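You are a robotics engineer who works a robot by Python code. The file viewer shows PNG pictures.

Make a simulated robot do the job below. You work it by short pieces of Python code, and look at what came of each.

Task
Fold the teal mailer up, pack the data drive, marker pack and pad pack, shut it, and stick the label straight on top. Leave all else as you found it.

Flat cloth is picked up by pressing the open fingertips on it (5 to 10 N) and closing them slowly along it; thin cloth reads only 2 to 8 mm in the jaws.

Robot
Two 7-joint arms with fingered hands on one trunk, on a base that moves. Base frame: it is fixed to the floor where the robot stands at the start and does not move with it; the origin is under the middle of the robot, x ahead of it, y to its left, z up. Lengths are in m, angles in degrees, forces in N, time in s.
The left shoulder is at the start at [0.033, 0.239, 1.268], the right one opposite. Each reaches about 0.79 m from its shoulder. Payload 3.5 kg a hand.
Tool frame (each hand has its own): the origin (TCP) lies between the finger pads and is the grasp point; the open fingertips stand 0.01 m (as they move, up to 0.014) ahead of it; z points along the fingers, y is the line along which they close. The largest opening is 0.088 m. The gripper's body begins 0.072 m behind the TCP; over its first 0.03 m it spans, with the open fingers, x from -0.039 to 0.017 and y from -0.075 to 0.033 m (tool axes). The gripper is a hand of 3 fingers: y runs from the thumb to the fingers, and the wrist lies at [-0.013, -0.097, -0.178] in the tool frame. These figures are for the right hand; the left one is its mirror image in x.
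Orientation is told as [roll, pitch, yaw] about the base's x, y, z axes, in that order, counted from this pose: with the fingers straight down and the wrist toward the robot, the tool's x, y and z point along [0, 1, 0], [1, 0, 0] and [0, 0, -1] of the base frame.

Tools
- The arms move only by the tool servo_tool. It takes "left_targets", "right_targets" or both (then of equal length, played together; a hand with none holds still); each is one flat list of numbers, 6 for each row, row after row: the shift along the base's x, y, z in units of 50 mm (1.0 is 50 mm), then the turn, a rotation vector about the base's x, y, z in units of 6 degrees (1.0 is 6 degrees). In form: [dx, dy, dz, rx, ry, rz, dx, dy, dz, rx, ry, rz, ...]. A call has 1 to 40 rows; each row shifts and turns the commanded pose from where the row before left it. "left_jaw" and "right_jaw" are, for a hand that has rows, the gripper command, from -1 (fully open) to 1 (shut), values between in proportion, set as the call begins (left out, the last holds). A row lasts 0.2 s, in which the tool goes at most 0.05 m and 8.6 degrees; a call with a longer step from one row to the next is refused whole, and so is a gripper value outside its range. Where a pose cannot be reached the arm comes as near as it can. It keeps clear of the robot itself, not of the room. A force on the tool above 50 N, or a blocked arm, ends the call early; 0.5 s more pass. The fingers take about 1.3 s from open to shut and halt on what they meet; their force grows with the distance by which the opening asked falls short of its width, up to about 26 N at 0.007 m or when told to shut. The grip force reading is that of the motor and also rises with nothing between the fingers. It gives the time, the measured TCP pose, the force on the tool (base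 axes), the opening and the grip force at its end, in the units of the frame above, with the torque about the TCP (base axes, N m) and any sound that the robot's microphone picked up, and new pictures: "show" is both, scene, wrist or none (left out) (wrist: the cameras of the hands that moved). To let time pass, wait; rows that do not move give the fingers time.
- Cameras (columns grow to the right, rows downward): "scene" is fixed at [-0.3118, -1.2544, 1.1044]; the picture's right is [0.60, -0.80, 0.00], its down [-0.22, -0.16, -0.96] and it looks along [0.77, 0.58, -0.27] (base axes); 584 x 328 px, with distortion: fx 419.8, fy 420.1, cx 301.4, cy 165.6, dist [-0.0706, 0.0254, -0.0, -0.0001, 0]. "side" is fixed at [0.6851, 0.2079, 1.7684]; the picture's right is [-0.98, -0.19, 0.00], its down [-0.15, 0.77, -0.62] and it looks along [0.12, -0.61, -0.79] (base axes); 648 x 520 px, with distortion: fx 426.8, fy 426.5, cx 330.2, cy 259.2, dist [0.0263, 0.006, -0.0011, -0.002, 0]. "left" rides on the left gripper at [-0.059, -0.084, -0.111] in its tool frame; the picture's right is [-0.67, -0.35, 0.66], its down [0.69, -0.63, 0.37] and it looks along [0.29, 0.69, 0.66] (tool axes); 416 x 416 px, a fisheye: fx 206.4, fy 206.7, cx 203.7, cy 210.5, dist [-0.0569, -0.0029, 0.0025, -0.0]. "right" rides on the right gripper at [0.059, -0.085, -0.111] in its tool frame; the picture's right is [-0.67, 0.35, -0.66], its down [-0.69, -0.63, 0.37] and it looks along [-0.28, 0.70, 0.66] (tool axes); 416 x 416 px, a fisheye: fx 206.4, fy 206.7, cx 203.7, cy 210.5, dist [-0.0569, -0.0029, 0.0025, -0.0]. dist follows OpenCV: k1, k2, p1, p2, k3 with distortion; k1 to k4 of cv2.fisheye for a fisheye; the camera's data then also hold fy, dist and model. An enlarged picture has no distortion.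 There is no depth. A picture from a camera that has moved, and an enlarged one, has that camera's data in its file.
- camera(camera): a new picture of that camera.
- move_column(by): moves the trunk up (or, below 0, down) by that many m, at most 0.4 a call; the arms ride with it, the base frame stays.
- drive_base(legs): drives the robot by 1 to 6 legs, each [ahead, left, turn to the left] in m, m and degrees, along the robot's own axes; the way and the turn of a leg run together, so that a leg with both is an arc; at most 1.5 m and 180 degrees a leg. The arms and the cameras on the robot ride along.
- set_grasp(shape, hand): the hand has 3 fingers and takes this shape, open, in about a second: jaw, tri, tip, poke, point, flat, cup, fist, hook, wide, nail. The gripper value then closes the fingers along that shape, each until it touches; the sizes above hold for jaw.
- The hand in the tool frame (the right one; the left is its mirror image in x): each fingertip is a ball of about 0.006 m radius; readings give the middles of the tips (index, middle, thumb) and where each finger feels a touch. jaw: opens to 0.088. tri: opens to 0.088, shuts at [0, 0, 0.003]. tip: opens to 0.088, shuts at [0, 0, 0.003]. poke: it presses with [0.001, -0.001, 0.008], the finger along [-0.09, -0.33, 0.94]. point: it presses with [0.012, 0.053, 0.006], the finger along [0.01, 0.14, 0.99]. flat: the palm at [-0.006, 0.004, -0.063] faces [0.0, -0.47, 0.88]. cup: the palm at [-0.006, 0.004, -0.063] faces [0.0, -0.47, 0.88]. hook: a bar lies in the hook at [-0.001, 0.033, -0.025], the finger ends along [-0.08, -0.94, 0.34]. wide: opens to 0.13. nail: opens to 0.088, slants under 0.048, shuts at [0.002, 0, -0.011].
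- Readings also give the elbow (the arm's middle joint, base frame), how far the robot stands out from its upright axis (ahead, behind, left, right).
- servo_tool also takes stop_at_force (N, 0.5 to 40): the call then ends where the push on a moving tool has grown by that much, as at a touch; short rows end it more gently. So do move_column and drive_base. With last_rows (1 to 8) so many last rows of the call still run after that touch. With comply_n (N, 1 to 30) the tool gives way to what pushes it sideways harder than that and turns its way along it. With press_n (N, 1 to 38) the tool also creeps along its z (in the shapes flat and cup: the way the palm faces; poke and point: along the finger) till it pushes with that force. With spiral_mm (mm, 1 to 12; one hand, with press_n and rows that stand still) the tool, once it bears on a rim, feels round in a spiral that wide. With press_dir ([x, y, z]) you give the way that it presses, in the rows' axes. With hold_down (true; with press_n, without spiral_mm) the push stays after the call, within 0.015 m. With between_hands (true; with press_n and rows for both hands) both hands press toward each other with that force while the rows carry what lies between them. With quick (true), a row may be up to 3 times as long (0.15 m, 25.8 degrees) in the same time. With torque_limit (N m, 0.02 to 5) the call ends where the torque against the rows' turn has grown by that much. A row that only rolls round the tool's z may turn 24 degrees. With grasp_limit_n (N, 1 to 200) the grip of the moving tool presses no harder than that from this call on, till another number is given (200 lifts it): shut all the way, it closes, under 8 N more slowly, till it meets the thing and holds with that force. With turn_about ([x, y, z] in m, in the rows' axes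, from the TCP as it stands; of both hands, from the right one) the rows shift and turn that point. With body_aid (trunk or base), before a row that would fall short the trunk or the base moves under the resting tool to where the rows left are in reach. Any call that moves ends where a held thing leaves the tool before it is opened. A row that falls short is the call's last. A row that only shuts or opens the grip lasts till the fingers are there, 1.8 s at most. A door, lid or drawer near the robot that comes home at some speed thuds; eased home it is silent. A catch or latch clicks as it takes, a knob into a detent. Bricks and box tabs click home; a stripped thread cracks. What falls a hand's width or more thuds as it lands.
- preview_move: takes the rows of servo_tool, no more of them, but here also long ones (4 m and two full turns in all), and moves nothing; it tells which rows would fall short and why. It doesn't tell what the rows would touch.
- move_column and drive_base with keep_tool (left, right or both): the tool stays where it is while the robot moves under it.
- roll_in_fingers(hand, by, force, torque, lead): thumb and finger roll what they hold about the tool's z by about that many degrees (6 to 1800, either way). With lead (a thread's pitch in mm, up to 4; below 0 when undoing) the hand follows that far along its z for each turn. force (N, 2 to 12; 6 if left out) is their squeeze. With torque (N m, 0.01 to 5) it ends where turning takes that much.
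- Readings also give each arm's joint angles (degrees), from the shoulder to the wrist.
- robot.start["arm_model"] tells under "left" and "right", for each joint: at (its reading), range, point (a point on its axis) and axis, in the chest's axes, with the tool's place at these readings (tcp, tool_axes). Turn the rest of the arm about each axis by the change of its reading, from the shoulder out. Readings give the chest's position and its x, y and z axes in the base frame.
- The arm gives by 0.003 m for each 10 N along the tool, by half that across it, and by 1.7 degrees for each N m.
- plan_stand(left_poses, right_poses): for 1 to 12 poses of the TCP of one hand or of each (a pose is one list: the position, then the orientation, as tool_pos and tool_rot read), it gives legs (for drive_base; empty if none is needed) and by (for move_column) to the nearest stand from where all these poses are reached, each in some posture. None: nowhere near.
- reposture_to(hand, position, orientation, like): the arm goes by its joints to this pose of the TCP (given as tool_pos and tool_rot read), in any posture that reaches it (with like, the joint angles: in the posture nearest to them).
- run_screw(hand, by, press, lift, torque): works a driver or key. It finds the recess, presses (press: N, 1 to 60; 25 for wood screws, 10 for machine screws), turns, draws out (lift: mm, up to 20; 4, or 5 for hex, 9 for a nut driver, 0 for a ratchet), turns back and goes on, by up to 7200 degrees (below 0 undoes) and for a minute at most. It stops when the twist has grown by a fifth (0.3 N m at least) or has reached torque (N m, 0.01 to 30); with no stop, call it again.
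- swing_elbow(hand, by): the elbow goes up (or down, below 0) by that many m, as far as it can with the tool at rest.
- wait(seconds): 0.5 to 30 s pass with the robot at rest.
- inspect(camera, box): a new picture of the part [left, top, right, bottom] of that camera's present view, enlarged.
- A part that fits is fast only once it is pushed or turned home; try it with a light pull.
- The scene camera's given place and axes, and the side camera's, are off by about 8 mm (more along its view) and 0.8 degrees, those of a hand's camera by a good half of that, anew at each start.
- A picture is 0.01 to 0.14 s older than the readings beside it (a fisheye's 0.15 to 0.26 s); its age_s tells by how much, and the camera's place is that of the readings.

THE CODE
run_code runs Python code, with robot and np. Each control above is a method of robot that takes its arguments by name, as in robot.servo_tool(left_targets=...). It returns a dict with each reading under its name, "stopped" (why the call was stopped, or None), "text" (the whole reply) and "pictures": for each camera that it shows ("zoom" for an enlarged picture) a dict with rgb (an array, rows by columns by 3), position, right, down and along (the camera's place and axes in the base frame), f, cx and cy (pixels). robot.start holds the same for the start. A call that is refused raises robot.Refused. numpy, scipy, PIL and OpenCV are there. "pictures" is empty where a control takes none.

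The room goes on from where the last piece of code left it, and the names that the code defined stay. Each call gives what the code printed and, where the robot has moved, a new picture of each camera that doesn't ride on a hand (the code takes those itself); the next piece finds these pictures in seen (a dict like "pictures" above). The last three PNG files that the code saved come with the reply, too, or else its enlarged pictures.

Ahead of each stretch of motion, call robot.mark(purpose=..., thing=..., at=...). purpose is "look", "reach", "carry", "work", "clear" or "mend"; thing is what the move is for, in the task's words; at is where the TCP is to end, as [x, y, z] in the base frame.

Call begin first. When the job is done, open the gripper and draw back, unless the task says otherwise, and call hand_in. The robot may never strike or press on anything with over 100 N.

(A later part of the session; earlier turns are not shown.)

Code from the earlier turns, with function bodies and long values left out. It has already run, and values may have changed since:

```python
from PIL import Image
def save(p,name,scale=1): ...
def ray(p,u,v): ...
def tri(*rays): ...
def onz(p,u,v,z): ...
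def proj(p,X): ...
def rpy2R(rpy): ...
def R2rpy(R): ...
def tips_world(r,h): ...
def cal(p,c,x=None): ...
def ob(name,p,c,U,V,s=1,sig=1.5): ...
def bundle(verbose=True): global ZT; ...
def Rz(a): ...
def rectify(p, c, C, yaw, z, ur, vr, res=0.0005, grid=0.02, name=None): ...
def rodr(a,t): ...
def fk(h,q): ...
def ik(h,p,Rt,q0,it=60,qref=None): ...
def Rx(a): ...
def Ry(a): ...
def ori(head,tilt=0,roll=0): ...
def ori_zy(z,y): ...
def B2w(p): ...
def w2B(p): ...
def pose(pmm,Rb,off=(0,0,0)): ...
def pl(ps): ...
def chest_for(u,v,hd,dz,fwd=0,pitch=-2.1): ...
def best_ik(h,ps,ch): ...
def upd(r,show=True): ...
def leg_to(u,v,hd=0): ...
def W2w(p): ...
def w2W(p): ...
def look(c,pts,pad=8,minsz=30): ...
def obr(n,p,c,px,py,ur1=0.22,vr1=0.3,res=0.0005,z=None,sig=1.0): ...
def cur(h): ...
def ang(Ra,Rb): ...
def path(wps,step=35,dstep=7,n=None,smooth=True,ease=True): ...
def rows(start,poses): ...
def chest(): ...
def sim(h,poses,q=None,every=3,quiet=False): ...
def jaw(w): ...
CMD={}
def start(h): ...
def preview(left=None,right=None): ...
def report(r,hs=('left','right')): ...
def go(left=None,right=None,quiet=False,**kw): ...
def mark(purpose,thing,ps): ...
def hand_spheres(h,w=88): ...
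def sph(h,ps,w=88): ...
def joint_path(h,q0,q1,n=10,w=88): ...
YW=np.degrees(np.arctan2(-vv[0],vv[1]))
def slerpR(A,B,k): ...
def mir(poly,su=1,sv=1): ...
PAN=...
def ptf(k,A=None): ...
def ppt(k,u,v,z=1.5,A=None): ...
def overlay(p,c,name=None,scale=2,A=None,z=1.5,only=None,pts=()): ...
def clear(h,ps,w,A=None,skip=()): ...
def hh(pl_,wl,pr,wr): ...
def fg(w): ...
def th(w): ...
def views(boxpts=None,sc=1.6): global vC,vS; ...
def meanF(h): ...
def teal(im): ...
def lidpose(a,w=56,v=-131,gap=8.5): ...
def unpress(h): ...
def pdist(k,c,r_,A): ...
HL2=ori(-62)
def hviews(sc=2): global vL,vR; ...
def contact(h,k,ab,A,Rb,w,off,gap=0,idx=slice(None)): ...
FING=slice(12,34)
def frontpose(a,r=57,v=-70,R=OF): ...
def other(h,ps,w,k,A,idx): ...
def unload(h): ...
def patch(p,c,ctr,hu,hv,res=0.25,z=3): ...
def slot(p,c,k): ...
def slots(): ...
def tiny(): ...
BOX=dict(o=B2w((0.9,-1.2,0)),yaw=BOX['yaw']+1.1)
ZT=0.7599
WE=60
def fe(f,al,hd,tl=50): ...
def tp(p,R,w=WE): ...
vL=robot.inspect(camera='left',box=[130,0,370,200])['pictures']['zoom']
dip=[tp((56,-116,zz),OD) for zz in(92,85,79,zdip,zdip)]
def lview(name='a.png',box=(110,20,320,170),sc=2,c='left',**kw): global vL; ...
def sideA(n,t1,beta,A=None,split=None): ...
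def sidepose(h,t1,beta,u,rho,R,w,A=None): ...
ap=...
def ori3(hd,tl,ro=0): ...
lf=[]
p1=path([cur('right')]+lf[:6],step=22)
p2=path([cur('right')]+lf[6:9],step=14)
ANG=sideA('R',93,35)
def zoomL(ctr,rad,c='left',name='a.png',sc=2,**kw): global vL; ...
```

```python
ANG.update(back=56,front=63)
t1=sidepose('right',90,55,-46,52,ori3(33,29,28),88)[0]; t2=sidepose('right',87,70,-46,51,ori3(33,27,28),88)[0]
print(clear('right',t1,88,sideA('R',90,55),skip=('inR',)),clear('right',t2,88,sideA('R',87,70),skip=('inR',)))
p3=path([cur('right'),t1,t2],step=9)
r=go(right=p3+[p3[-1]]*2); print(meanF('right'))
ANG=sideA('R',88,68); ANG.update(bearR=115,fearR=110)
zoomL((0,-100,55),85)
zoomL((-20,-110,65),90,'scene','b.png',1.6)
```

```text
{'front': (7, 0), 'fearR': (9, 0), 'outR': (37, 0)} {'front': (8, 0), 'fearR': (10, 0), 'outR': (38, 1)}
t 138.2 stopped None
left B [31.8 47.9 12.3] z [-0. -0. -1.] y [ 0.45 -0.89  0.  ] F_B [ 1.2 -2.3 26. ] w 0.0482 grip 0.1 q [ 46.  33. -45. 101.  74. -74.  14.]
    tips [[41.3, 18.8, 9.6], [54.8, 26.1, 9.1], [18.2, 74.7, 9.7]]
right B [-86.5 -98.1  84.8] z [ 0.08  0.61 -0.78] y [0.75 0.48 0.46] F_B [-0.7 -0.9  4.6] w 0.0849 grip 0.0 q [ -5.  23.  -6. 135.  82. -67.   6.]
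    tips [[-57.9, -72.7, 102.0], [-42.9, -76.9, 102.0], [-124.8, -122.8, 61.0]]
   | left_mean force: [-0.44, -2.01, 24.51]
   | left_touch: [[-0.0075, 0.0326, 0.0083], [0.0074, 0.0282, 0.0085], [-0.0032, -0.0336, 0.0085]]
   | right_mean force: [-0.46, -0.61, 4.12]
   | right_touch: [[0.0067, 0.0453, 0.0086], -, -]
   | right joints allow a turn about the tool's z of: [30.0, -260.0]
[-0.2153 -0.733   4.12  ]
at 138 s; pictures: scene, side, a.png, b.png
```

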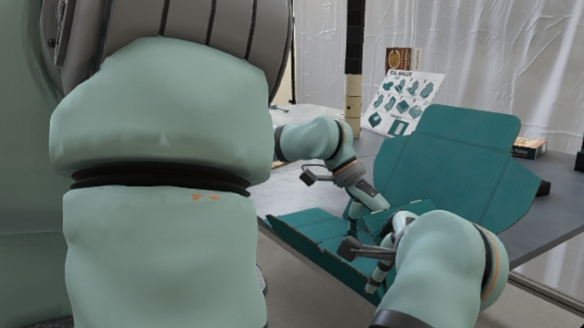

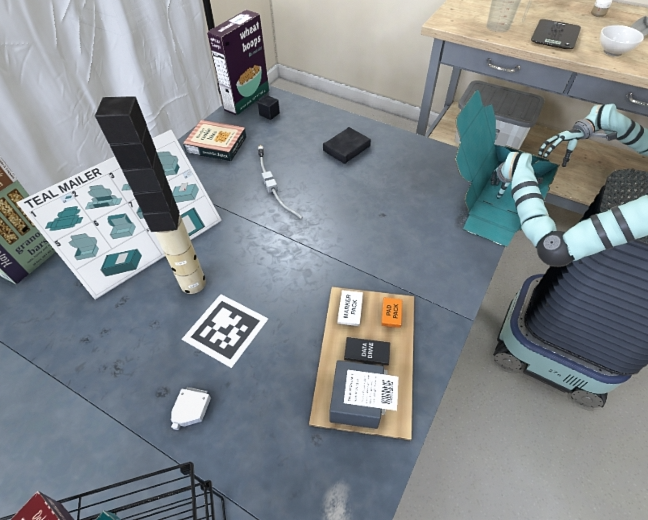

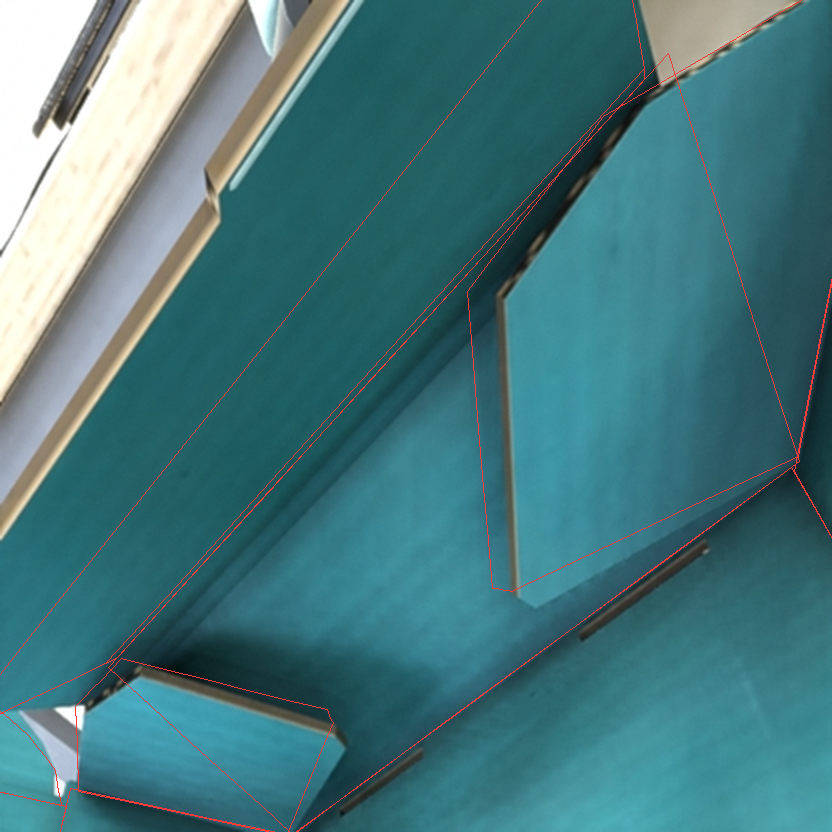

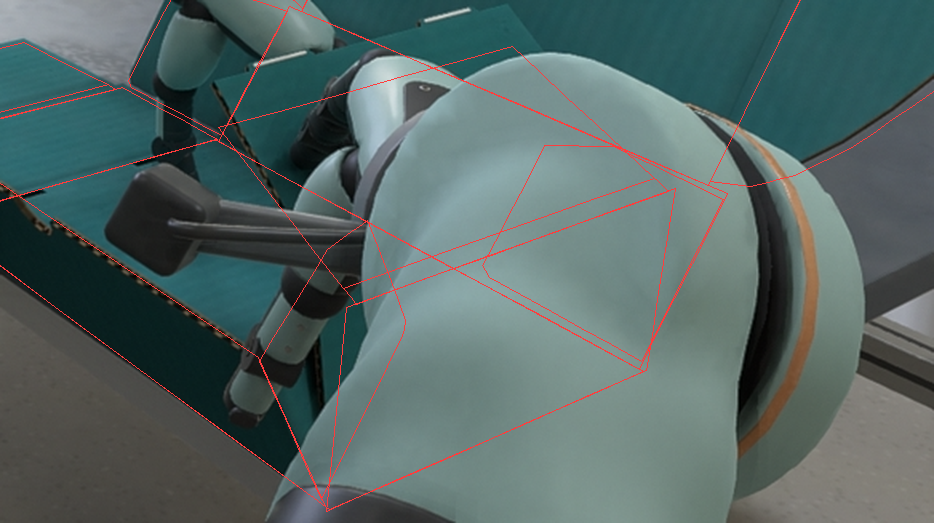

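```python
ANG=sideA('R',92,56); ANG.update(bearR=112,fearR=108)
def twopt(F,T,zh):
    F=np.array(F,float); T=np.array(T,float); y=F-T; d=np.linalg.norm(y); y/=d
    z=np.array(zh,float); z=z-y*(y@z); R=ori_zy(z,y); w=d-13
    return pose((F+T)/2,R,(-1,0,2.7)),w
Fc=w2B(cur('right')[0]+cur('right')[1]@np.array(fg(88))/1000); print(Fc)
pA,wA=twopt((-46,-74,101),(-122,-103,54),(0.0,0.68,-0.73))
pB,wB=twopt((-44,-73,100),(-92,-100,54),(0.1,0.72,-0.68))
print(wA,wB,ang(cur('right')[1],pA[1]),ang(pA[1],pB[1]))
print(clear('right',pA,wA),clear('right',pB,wB,{**ANG,'front':83}),hh(cur('left'),47,pB,wB))
preview(right=path([cur('right'),pA,pB]))
HF=ori(-25,0)
def flappose(al,r=180,v=140,w=47,gap=0):
    A={**ANG,'back':al,'lid':2}; e=ppt('dustL',279,v,1.5,A)
    return pose((e[0]+9+gap,v,e[2]-20),HF,(2,w/2+6.3,3))
lp=path([cur('left'),pose((28,60,60),HL2),pose((85,125,170),ori(-40)),pose(w2B(flappose(56)[0])+(5,0,42),HF),flappose(56,gap=8)],step=40)
print([clear('left',ps,47,skip=('base',)) for ps in lp[::2]],clear('left',lp[-1],47))
pull=[flappose(a) for a in(58,64,71,78,83,86)]
print([clear('left',flappose(a),47,{**ANG,'back':a,'lid':2}) for a in(58,71,86)])
unpress('left'); preview(left=lp+pull); CMD.clear()
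```

```text
[-47.3907 -73.1926 104.5387]
80.94679345246436 58.75653280364095 12.586110602615314 12.049231304327797
{'inR': (-6, 23), 'front': (7, 2), 'fearR': (9, 2)} {'inR': (-6, 12), 'front': (2, 0), 'fearR': (5, 3)} 111
every row is in reach
right fingertips at the last pose, as now bent (base frame): [[0.213, -1.028, 0.863], [0.226, -1.037, 0.864], [0.143, -1.044, 0.804]]
[{'table': (28, 23), 'back': (31, 23), 'outL': (43, 0)}, {'back': (58, 23), 'lid': (60, 23), 'inR': (75, 17)}, {'lid': (63, 23), 'dustL': (65, 23), 'back': (80, 23)}, {'dustL': (38, 23), 'lid': (41, 23), 'flap': (45, 28)}, {'dustL': (13, 12), 'flap': (18, 17), 'lid': (20, 13)}, {'dustL': (7, 16), 'lid': (12, 19), 'flap': (17, 19)}] {'dustL': (7, 16), 'lid': (12, 19), 'flap': (17, 19)}
[{'dustL': (2, 16), 'lid': (12, 19), 'flap': (17, 19)}, {'dustL': (2, 19), 'lid': (12, 19), 'flap': (17, 19)}, {'dustL': (-1, 12), 'lid': (13, 20), 'flap': (18, 20)}]
every row is in reach
left fingertips at the last pose, as now bent (base frame): [[0.412, -0.887, 0.941], [0.422, -0.875, 0.941], [0.372, -0.84, 0.943]]
at 138 s; pictures: scene, side
```

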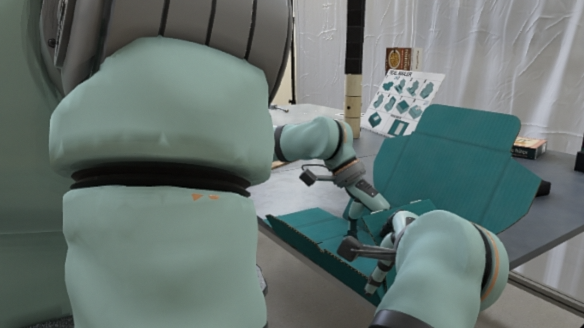

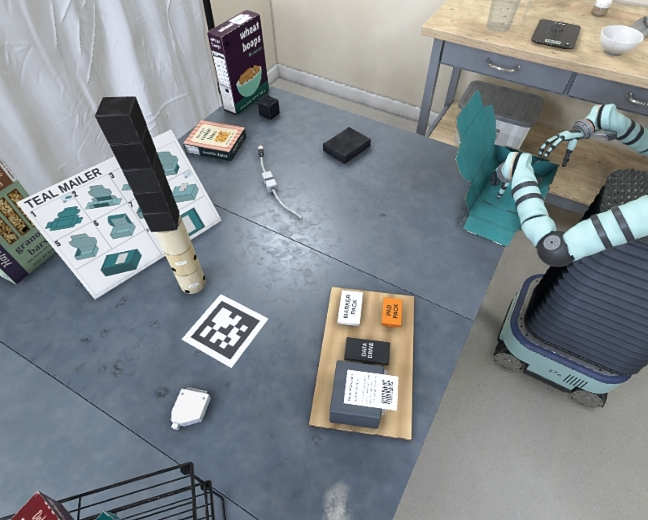

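```python
pA,wA=twopt((-47,-74,105),(-122,-103,54),(0.0,0.68,-0.73))
pB,wB=twopt((-45,-73,104),(-91,-100,54),(0.1,0.72,-0.68))
mark('work','teal mailer front wall',pB)
go(right=path([cur('right'),pA],n=3,ease=False),right_jaw=jaw(wA),quiet=True)
r=go(right=path([cur('right'),pB],n=3,ease=False)+[pB]*2,right_jaw=jaw(wB)); print(meanF('right'))
ANG.update(front=83)
zoomL((-20,-90,55),90)
zoomL((-20,-110,65),90,'scene','b.png',1.6)
```

```text
t 140.9 stopped None
left B [31.6 49.6 12.3] z [ 0.01 -0.   -1.  ] y [ 0.45 -0.89  0.01] F_B [ 1.3  0.3 26.1] w 0.0505 grip 0.1 q [ 46.  34. -44. 101.  74. -74.  13.]
    tips [[41.0, 19.7, 8.7], [54.1, 26.4, 9.9], [16.3, 79.9, 10.5]]
right B [-72.2 -88.5  79.2] z [ 0.19  0.78 -0.59] y [0.63 0.37 0.68] F_B [-5.3 -4.   1.5] w 0.0419 grip 3.7 q [ -7.  17.  -4. 124. 103. -57. -27.]
    tips [[-61.3, -75.5, 95.8], [-45.2, -79.3, 93.9], [-91.7, -93.6, 60.9]]
   | left_mean force: [1.42, 0.52, 25.55]
   | left_touch: [[-0.0086, 0.033, 0.0097], [0.0082, 0.0313, 0.0094], [-0.0032, -0.0381, 0.0092]]
   | right_mean force: [-6.87, -1.7, 0.48]
   | right_touch: [[0.0018, 0.0224, 0.0098], [-0.013, 0.0308, 0.0106], [0.0008, -0.0237, 0.0044]]
   | right joints allow a turn about the tool's z of: [60.0, -230.0]
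[-5.8292 -4.0134  0.48  ]
at 141 s; pictures: scene, side, a.png, b.png
```

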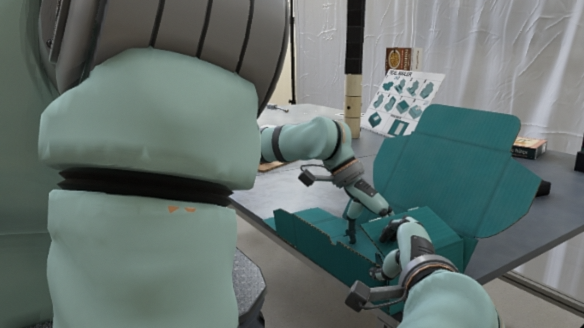

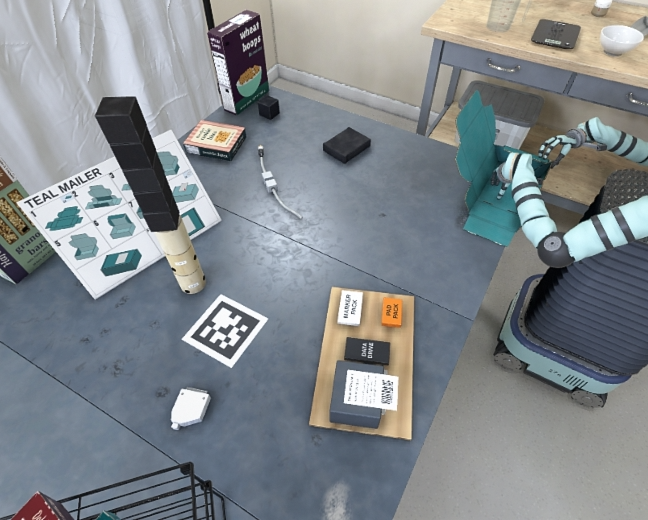

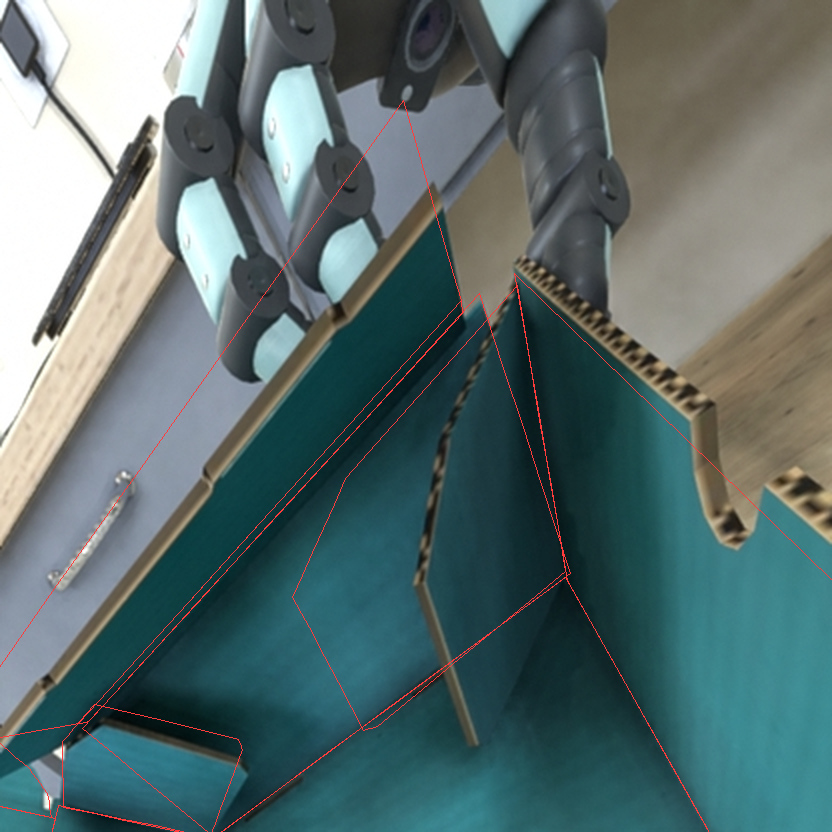

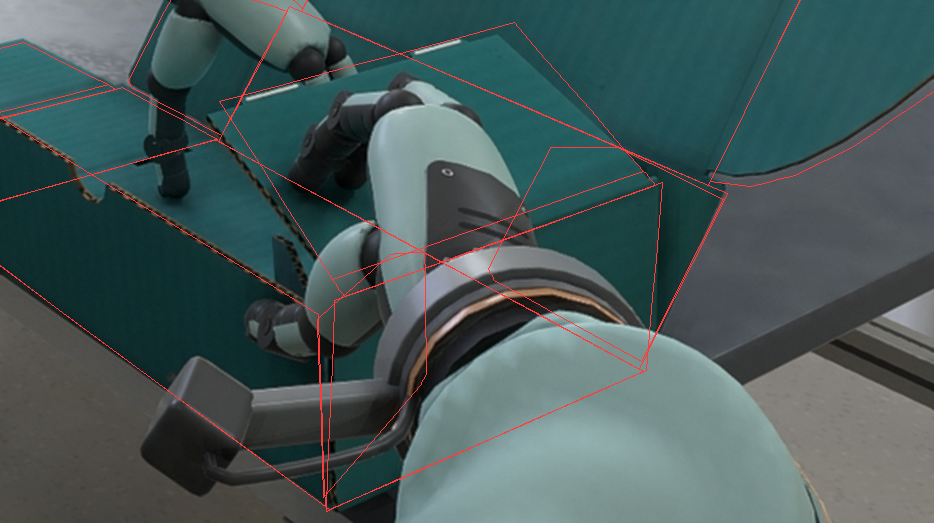

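```python
def shift(ps,d): return (ps[0]+Rz(BOX['yaw'])@np.array(d,float)/1000,ps[1])
CMD['right']=pB; pC=shift(pB,(-2,-11,2))
mark('mend','teal mailer right side wall',pC)
r=go(right=path([pB,pC],n=4,ease=False)+[pC]*2); print(meanF('right'))
ANG=sideA('R',86,62); ANG.update(fearR=95)
zoomL((-20,-90,55),90)
```

```text
t 142.6 stopped None
left B [32.2 49.3 12.8] z [ 0.01 -0.   -1.  ] y [ 0.45 -0.89  0.01] F_B [ 0.   1.1 27.4] w 0.0463 grip 0.1 q [ 46.  34. -45. 101.  74. -74.  14.]
    tips [[41.1, 20.0, 9.7], [53.6, 25.8, 10.1], [19.2, 75.2, 9.5]]
right B [-73.8 -98.2  81.8] z [ 0.19  0.78 -0.6 ] y [0.63 0.37 0.68] F_B [-1.3 -2.   2.2] w 0.0565 grip 0.1 q [ -8.  18.  -3. 124. 105. -58. -27.]
    tips [[-55.5, -80.9, 104.8], [-44.1, -87.2, 100.5], [-94.9, -108.5, 56.5]]
   | left_mean force: [0.19, 1.33, 27.74]
   | left_touch: [-, [0.0079, 0.0296, 0.0098], [-0.0036, -0.0332, 0.0094]]
   | right_mean force: [-1.22, -0.95, 2.12]
   | right_touch: [-, [-0.012, 0.0354, 0.0095], -]
   | right joints allow a turn about the tool's z of: [70.0, -230.0]
[-0.8066 -1.3192  2.12  ]
at 143 s; pictures: scene, side, a.png
```

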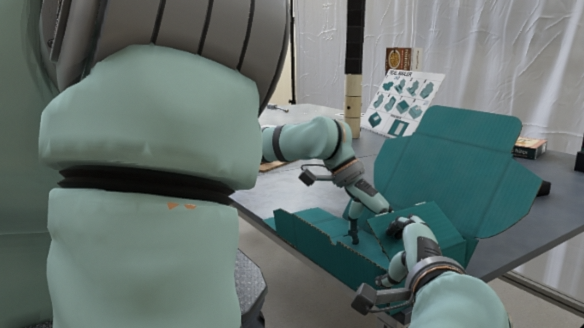

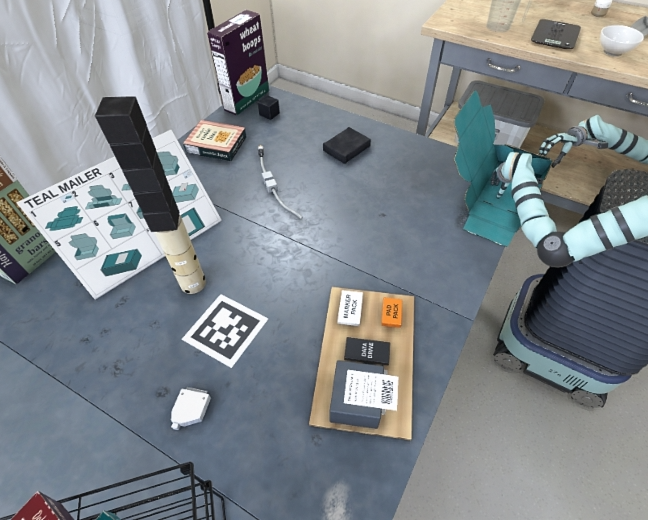

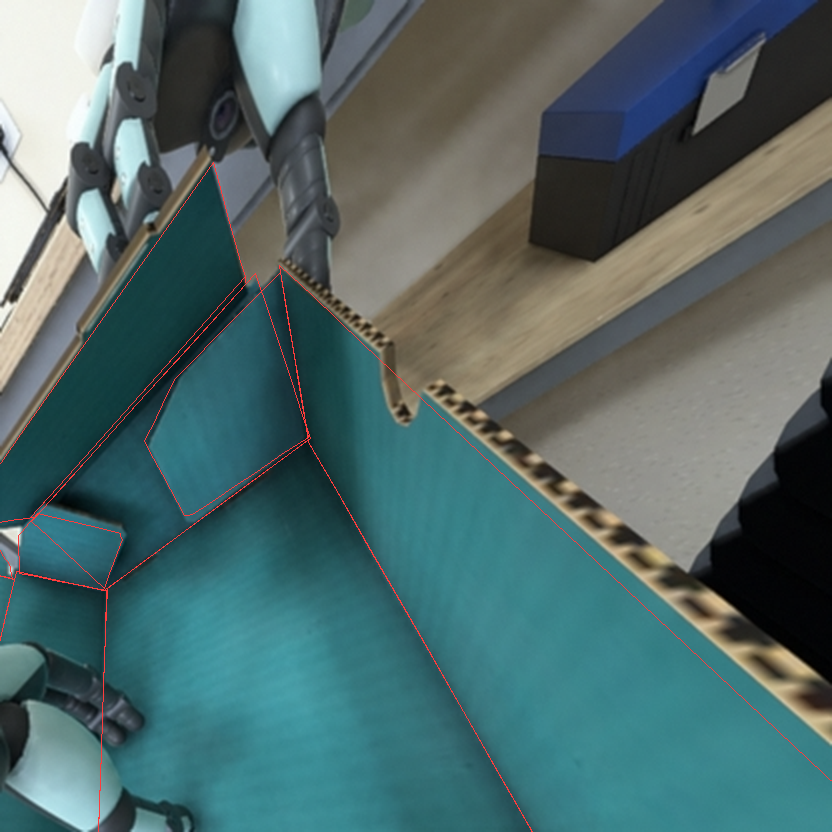

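```python
pD,wD=twopt((-43,-82,102),(-91.5,-100,52.5),(0.1,0.75,-0.65)); print(wD)
CMD['right']=pC
mark('work','teal mailer front wall',pD)
r=go(right=path([pC,pD],n=3,ease=False)+[pD]); print(meanF('right'))
mark('reach','teal mailer lid',lp[-1])
lp=path([cur('left'),pose((28,60,60),HL2),pose((85,125,170),ori(-40)),pose(w2B(flappose(56)[0])+(5,0,42),HF),flappose(56,gap=8)],step=40)
unpress('left'); r=go(left=lp)
ANG.update(front=84)
vS=look('side',[B2w(ppt(k,a,b)) for k in PAN for a,b in PAN[k][2]]); overlay(vS,'side','a.png',1.5)
```

```text
58.59958100436063
t 143.3 stopped stopped in row 1 (right hand): the held thing left the tool; the commanded pose is now the measured one
left B [33.1 48.8 12.5] z [ 0. -0. -1.] y [ 0.45 -0.89  0.  ] F_B [-0.4  0.9 26.3] w 0.0465 grip 0.1 q [ 46.  34. -45. 101.  74. -74.  14.]
    tips [[42.1, 19.6, 9.3], [54.2, 25.0, 9.7], [20.1, 74.7, 9.4]]
right B [-72.4 -98.   83.5] z [ 0.19  0.78 -0.59] y [0.63 0.37 0.68] F_B [-0.2 -2.   1.8] w 0.0598 grip 0.0 q [ -8.  18.  -3. 124. 105. -57. -28.]
    tips [[-52.6, -80.4, 108.3], [-41.0, -87.3, 102.4], [-94.0, -108.9, 56.4]]
   | left_touch: [[-0.0079, 0.0331, 0.0106], [0.0081, 0.0296, 0.0098], [-0.0031, -0.0327, 0.0093]]
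   | right_touch: [-, [-0.0123, 0.0366, 0.0096], -]
   | right joints allow a turn about the tool's z of: [70.0, -230.0]
   | stopped in row 1 (right hand): the held thing left the tool; the commanded pose is now the measured one
[-0.2075 -2.0017  1.8   ]
t 146.7 stopped None
left B [173.2 153.3 152.7] z [-0.02  0.   -1.  ] y [ 0.91 -0.42 -0.02] F_B [ 0.3 -1.   0.8] w 0.0471 grip 0.1 q [ 65.  43. -38.  90.  80. -87.  48.]
    tips [[198.2, 135.8, 148.9], [204.3, 147.6, 149.2], [146.5, 165.5, 150.9]]
right B [-70.8 -97.1  81.7] z [ 0.19  0.78 -0.6 ] y [0.63 0.37 0.68] F_B [-0.7 -0.5 -0.8] w 0.0593 grip 0.0 q [ -8.  18.  -3. 124. 105. -57. -28.]
    tips [[-51.0, -79.4, 106.4], [-40.8, -86.2, 100.7], [-92.5, -108.1, 54.7]]
   | left joints allow a turn about the tool's z of: [90.0, -90.0]
at 147 s; pictures: scene, side, a.png
```

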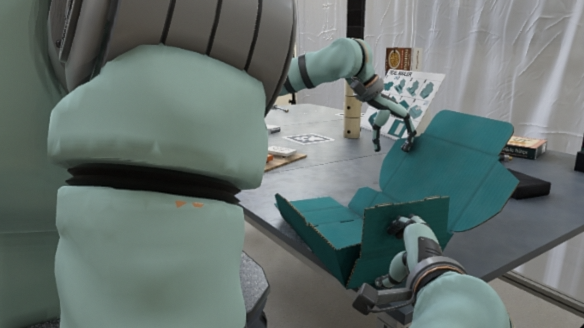

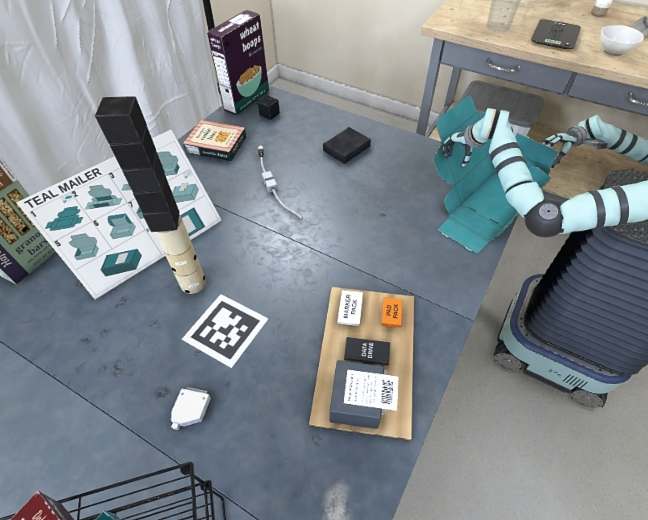

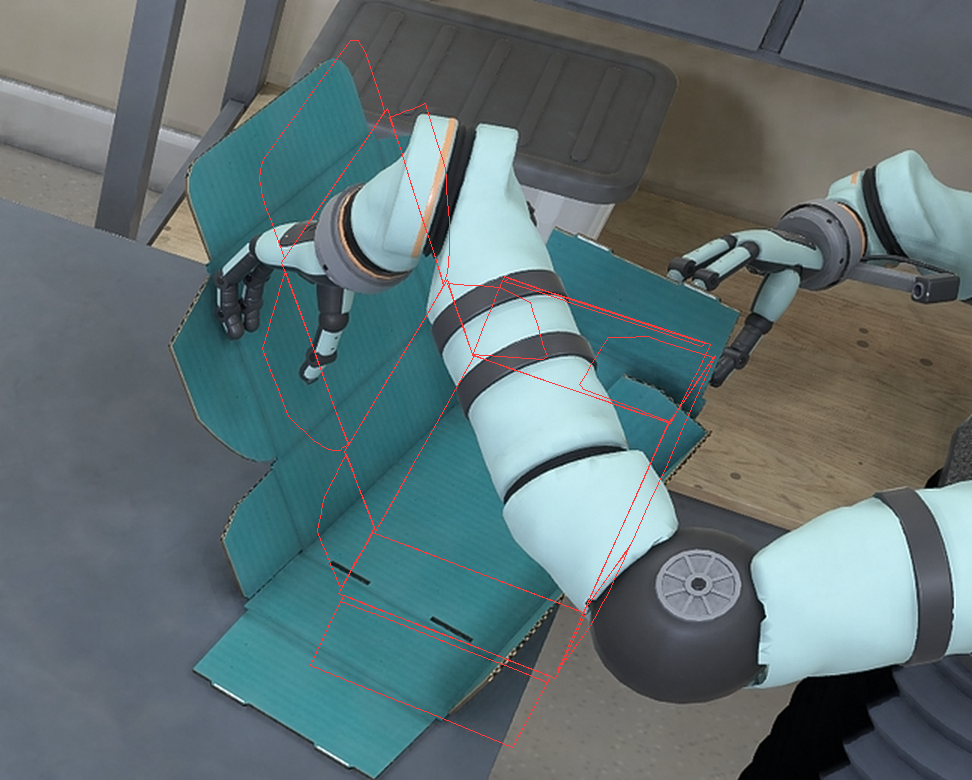

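```python
def fitbox(corr,z=3):
    """corr: list of (picture, camera, (u,v) pixel, box point)"""
    Wp=np.array([onz(cal(p,c),*px,ZT+b[2]/1000)[:2] for p,c,px,b in corr]); Bp=np.array([b[:2] for _,_,_,b in corr])/1000
    a=Bp-Bp.mean(0); w=Wp-Wp.mean(0); th_=np.degrees(np.arctan2((a[:,0]*w[:,1]-a[:,1]*w[:,0]).sum(),(a*w).sum()))
    o=Wp.mean(0)-Rz(th_)[:2,:2]@Bp.mean(0); print('res',(np.linalg.norm(Bp@Rz(th_)[:2,:2].T+o-Wp,axis=1)*1000).round(1))
    return dict(o=np.array([o[0],o[1],ZT]),yaw=th_)
s=1.5; f=lambda a,b:((a+.5)/s-.5,(b+.5)/s-.5)
BOX=fitbox([(vS,'side',f(350,573),(40.5,112,3)),(vS,'side',f(452,629),(-40.5,112,3)),(vS,'side',f(194,669),(71,266,3)),(vS,'side',f(375,777),(-71,266,3))])
print(w2W(BOX['o']),BOX['yaw']-YW)
ANG=sideA('R',52,28); ANG.update(front=64,back=56,fearR=72,bearR=72,lid=1)
def showall(name='a.png'):
    pts=[B2w(ppt(k,a,b)) for k in PAN for a,b in PAN[k][2]]
    global vS,vC
    vS=look('side',pts); vC=look('scene',pts); a=overlay(vS,'side',None,1.3); b=overlay(vC,'scene',None,1.5)
    im=Image.new('RGB',(a.width+b.width,max(a.height,b.height))); im.paste(a,(0,0)); im.paste(b,(a.width,0)); im.save(name)
showall()
```

```text
res [0.4 0.5 0.3 0.6]
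[-55.9561 -42.5606   0.0198] -12.848454624353469
at 147 s; pictures: a.png
```

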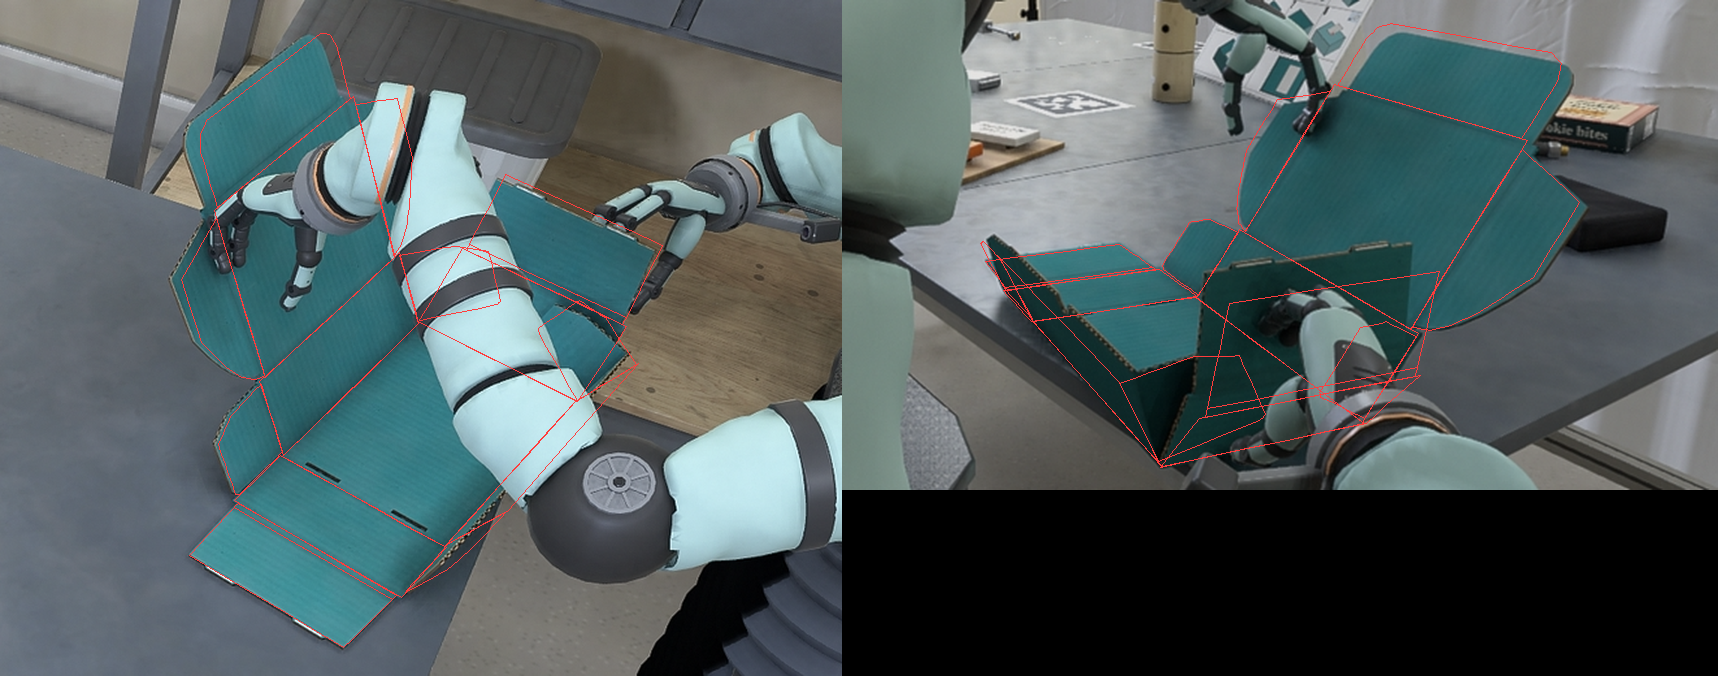

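```python
ANG=sideA('R',66,27); ANG.update(front=71,back=54,fearR=78,bearR=78,lid=1)
def Rb_(h): return Rz(-BOX['yaw'])@cur(h)[1]
report({'stopped':None,'text':''})
OEL=ori(-75,42)
pre=contact('left','bearL',(95,169),ANG,OEL,0,(0,0,3),gap=7)[0]; print(w2B(pre[0]))
lp=path([cur('left'),pose((140,200,160),slerpR(Rb_('left'),OEL,0.3)),pose((150,228,95),slerpR(Rb_('left'),OEL,0.7)),pose((150,215,35),OEL),pre],step=34,dstep=7.8)
print([(w2B(ps[0]).round().tolist(),clear('left',ps,15)) for ps in lp[::2]+[lp[-1]]])
HR=ori(68,0); Ar=sideA('R',50,27)
b=w2B(cur('right')[0])
rp=path([cur('right'),pose(b+(0,-32,22),Rb_('right')),pose((-25,-185,190),slerpR(Rb_('right'),HR,0.5)),pose((-5,-90,175),slerpR(Rb_('right'),HR,0.9)),pose((-5,-25,125),HR)],n=len(lp))
print([(w2B(ps[0]).round().tolist(),clear('right',ps,55,Ar)) for ps in rp[::2]+[rp[-1]]])
print([hh(a,15,b_,55) for a,b_ in zip(lp,rp)])
preview(left=lp,right=rp)
```

```text
t None stopped None
left B [136.8 117.  152.7] z [-0.02 -0.   -1.  ] y [ 0.97 -0.24 -0.02] F_B [ 0.4 -0.9  0.8] w 0.0471 grip 0.1 q [ 65.  43. -38.  90.  80. -87.  48.]
    tips [[164.7, 104.7, 148.9], [168.4, 117.5, 149.2], [108.2, 123.7, 150.9]]
right B [ -53.2 -176.6   81.7] z [ 0.03  0.8  -0.6 ] y [0.55 0.49 0.68] F_B [-0.6 -0.6 -0.8] w 0.0593 grip 0.0 q [ -8.  18.  -3. 124. 105. -57. -28.]
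    tips [[-37.2, -155.3, 106.4], [-25.9, -160.0, 100.7], [-72.3, -191.6, 54.6]]
   | 
[137.418  170.939  -18.0403]
[([137.0, 141.0, 157.0], {'dustL': (17, 28), 'lid': (27, 17), 'flap': (37, 17)}), ([138.0, 184.0, 160.0], {'dustL': (25, 26), 'lid': (61, 17), 'flap': (68, 17)}), ([143.0, 208.0, 156.0], {'dustL': (33, 12), 'lid': (82, 17), 'flap': (89, 17)}), ([148.0, 224.0, 124.0], {'dustL': (35, 16), 'bearL': (84, 0), 'lid': (92, 17)}), ([150.0, 228.0, 86.0], {'dustL': (35, 17), 'bearL': (62, 0), 'table': (71, 0)}), ([150.0, 220.0, 50.0], {'table': (34, 0), 'dustL': (39, 17), 'bearL': (41, 12)}), ([147.0, 204.0, 16.0], {'table': (0, 0), 'bearL': (26, 17), 'dustL': (46, 17)}), ([137.0, 171.0, -18.0], {'table': (-12, 49), 'bearL': (6, 22), 'inL': (10, 48)}), ([137.0, 171.0, -18.0], {'table': (-12, 49), 'bearL': (6, 22), 'inL': (10, 48)})]
[([-53.0, -198.0, 93.0], {'inR': (-6, 12), 'spR': (40, 0), 'outR': (43, 0)}), ([-52.0, -207.0, 121.0], {'inR': (4, 23), 'spR': (61, 0), 'outR': (67, 0)}), ([-42.0, -200.0, 162.0], {'inR': (34, 0), 'spR': (90, 0), 'outR': (96, 0)}), ([-27.0, -187.0, 190.0], {'inR': (46, 0), 'spR': (114, 0), 'outR': (120, 0)}), ([-13.0, -149.0, 186.0], {'inR': (38, 0), 'fearR': (105, 0), 'bearR': (106, 23)}), ([-5.0, -95.0, 176.0], {'inR': (62, 0), 'fearR': (90, 0), 'bearR': (103, 0)}), ([-3.0, -57.0, 156.0], {'fearR': (82, 0), 'inR': (88, 0), 'bearR': (96, 0)}), ([-5.0, -25.0, 125.0], {'fearR': (81, 0), 'front': (91, 0), 'bearR': (99, 0)}), ([-5.0, -25.0, 125.0], {'fearR': (81, 0), 'front': (91, 0), 'bearR': (99, 0)})]
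[315, 349, 370, 385, 395, 393, 390, 380, 356, 328, 303, 283, 260, 233, 207]
left hand would fall short: row 10, 11, 12 (row 10: the arm is stretched; short by 0.017 m and 6.0 degrees; the last pose is in reach with the trunk moved by -0.15 m; with body_aid the robot looks for a place from which the rows are in reach)
left fingertips at the last pose, as now bent (base frame): [[0.51, -0.875, 0.76], [0.523, -0.88, 0.76], [0.528, -0.834, 0.72]]
right fingertips at the last pose, as now bent (base frame): [[0.322, -0.919, 0.882], [0.33, -0.93, 0.882], [0.267, -0.965, 0.882]]
at 147 s; pictures: scene, side
```

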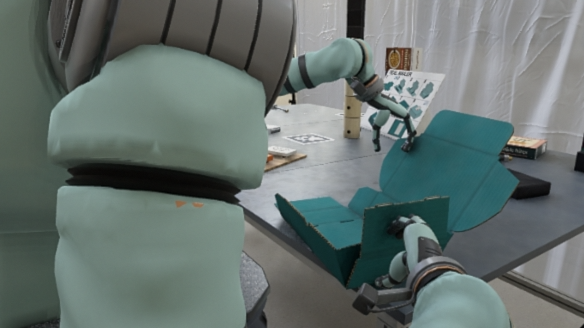

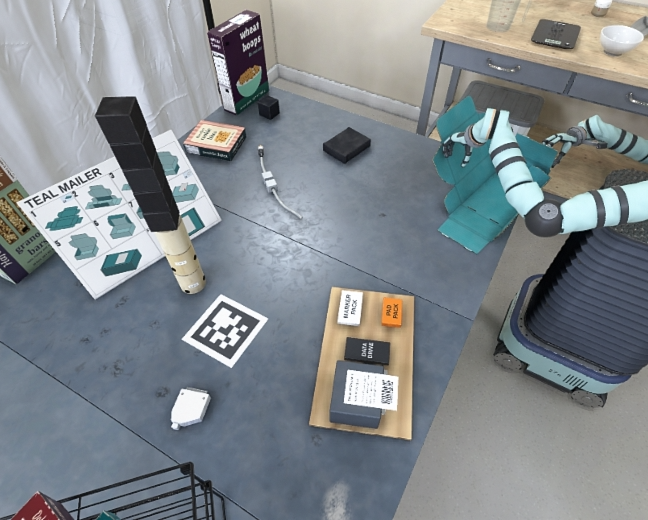

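```python
def fgL(w): return (2,w/2+6.3,3)
def hcontact(h,k,ab,A,Rb,w,off,z,gap=0,idx=slice(None)):
    R,t=ptf(k,A); n=-R[:,2].copy(); n[2]=0; n/=np.linalg.norm(n); p=ppt(k,*ab,1.5,A); p[2]=z
    for g in np.arange(70,-30,-1.):
        ps=pose(p+n*g,Rb,off); c,r_=sph(h,ps,w); dd,l=pdist(k,c[idx],r_[idx],A)
        if dd.min()<=gap: i=dd.argmin(); return ps,g,int(i),l[i,:2].round()
    return ps,g,-1,None
OB=ori(-45,15); WB=47
pre,g,i,l=hcontact('left','bearL',(112,170),ANG,OB,WB,fgL(WB),36,gap=7,idx=FING); print(w2B(pre[0]),g,i,l,clear('left',pre,WB))
bp=w2B(pre[0])
lp=path([cur('left'),pose((125,200,150),slerpR(Rb_('left'),OB,0.6)),pose((bp[0]+3,222,85),OB),pose(bp+(3,22,6),OB),pre],step=32)
print([(w2B(ps[0]).round().tolist(),clear('left',ps,WB)) for ps in lp[::2]+[lp[-1]]])
rp=path([cur('right'),pose(b+(0,-36,20),Rb_('right')),pose((-25,-185,185),slerpR(Rb_('right'),HR,0.5)),pose((-5,-90,170),slerpR(Rb_('right'),HR,0.9)),pose((-5,-25,120),HR)],n=15)
lp=path([cur('left'),pose((125,200,150),slerpR(Rb_('left'),OB,0.6)),pose((bp[0]+3,222,85),OB),pose(bp+(3,22,6),OB),pre],n=15)
preview(left=lp,right=rp)
```

```text
[112.0493 189.4886  31.185 ] 37.0 3 [148. 162.] {'bearL': (6, 15), 'table': (16, 0), 'dustL': (16, 17)}
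[([135.0, 139.0, 153.0], {'dustL': (6, 23), 'lid': (17, 15), 'flap': (30, 17)}), ([130.0, 181.0, 151.0], {'dustL': (12, 23), 'lid': (51, 17), 'flap': (62, 17)}), ([121.0, 210.0, 138.0], {'dustL': (27, 12), 'lid': (77, 17), 'bearL': (87, 12)}), ([115.0, 222.0, 78.0], {'dustL': (25, 17), 'bearL': (39, 12), 'table': (62, 0)}), ([115.0, 210.0, 36.0], {'bearL': (15, 14), 'table': (20, 0), 'inL': (26, 0)}), ([112.0, 189.0, 31.0], {'bearL': (6, 15), 'table': (16, 0), 'dustL': (16, 17)})]
every row is in reach
left fingertips at the last pose, as now bent (base frame): [[0.512, -0.855, 0.796], [0.526, -0.852, 0.796], [0.504, -0.797, 0.781]]
right fingertips at the last pose, as now bent (base frame): [[0.322, -0.919, 0.877], [0.33, -0.931, 0.877], [0.267, -0.966, 0.877]]
at 147 s; pictures: scene, side
```

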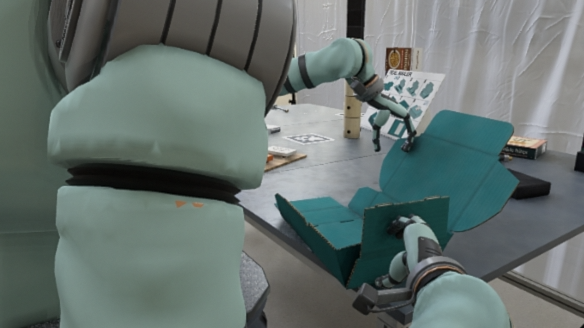

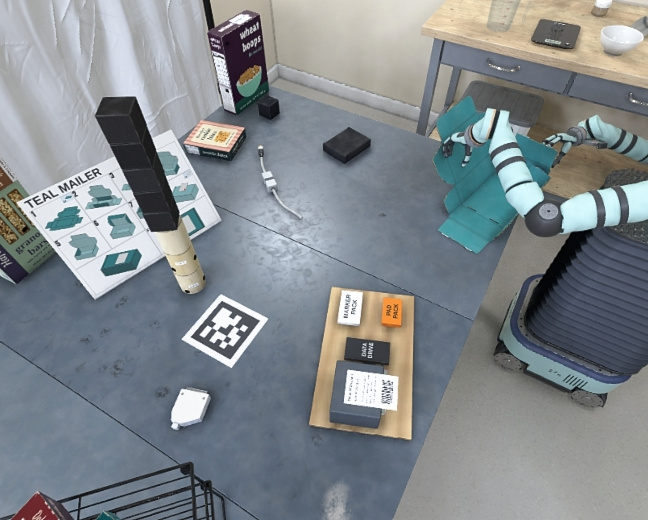

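```python
import inspect as _i
print(BOX, ANG)
print(len(lp),len(rp))
for a,b in zip(lp,rp):
    print(np.round(w2B(a[0]),0), np.round(w2B(b[0]),0))
showall()
```

```text
{'o': array([ 0.3149, -0.925 ,  0.7599]), 'yaw': np.float64(-31.996650229549896)} {'base': 0.0, 'front': 71, 'back': 54, 'lid': 1, 'flap': 0.0, 'fearL': 0.0, 'bearL': 0.0, 'dustL': 0.0, 'outL': 0.0, 'spL': 0.0, 'inL': 0.0, 'fearR': 78, 'bearR': 78, 'dustR': 0.0, 'outR': 66, 'spR': 27, 'inR': 0}
15 15
[136. 131. 153.] [ -53. -200.   91.]
[134. 145. 153.] [ -53. -213.  102.]
[133. 159. 152.] [ -52. -212.  116.]
[131. 172. 152.] [ -48. -208.  135.]
[129. 184. 151.] [ -43. -203.  156.]
[127. 195. 151.] [ -35. -196.  174.]
[123. 204. 148.] [ -27. -187.  184.]
[120. 212. 133.] [ -20. -174.  184.]
[117. 219. 111.] [ -13. -149.  181.]
[115. 222.  89.] [  -8. -121.  177.]
[115. 221.  71.] [ -5. -95. 171.]
[115. 218.  52.] [ -4. -75. 164.]
[115. 213.  40.] [ -3. -57. 151.]
[114. 205.  34.] [ -4. -41. 136.]
[112. 189.  31.] [ -5. -25. 120.]
at 147 s; pictures: a.png
```

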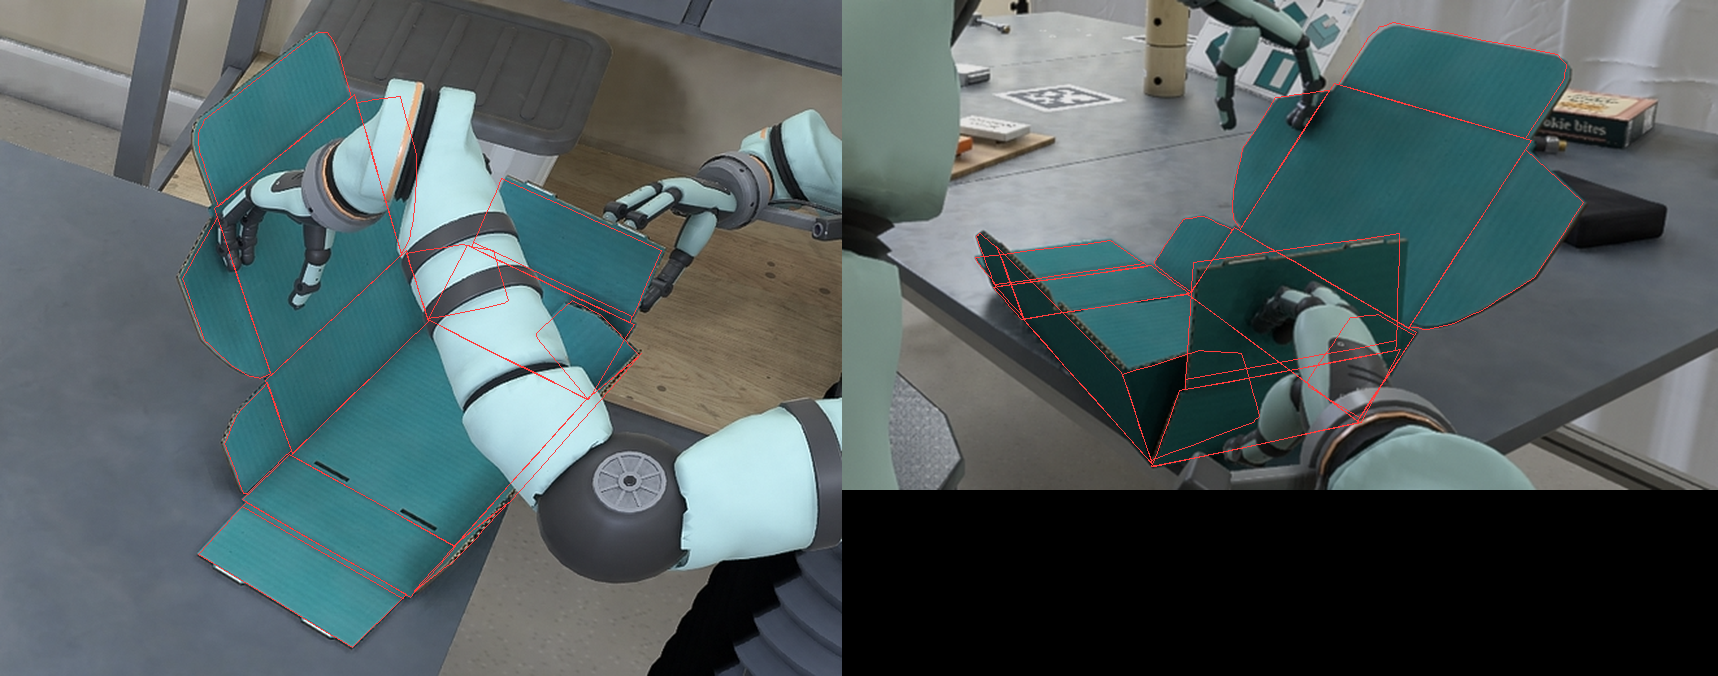

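```python
mark('reach','teal mailer (rear left ear)',lp[-1])
r=go(left=lp,right=rp,left_jaw=jaw(47),right_jaw=jaw(47))
print(r['stopped'])
showall()
```

```text
t 150.7 stopped None
left B [113.4 188.8  32.3] z [ 0.18 -0.19 -0.97] y [ 0.68 -0.68  0.26] F_B [0.  0.1 0.2] w 0.0471 grip 0.1 q [ 43.  39. -19.  73. 102. -68. -33.]
    tips [[130.7, 163.8, 37.0], [140.5, 172.9, 37.5], [93.7, 208.2, 22.4]]
right B [ -5.  -26.3 119.4] z [-0. -0. -1.] y [ 0.37  0.93 -0.  ] F_B [ 0.5  0.4 -0.1] w 0.0464 grip 0.0 q [ 58.  28. -45. 114.  76. -96.  49.]
    tips [[1.7, 3.6, 115.7], [14.6, -3.8, 116.4], [-16.8, -54.2, 117.4]]
   | left joints allow a turn about the tool's z of: [60.0, -180.0]
   | right joints allow a turn about the tool's z of: [60.0, -130.0]
None
at 151 s; pictures: scene, side, a.png
```

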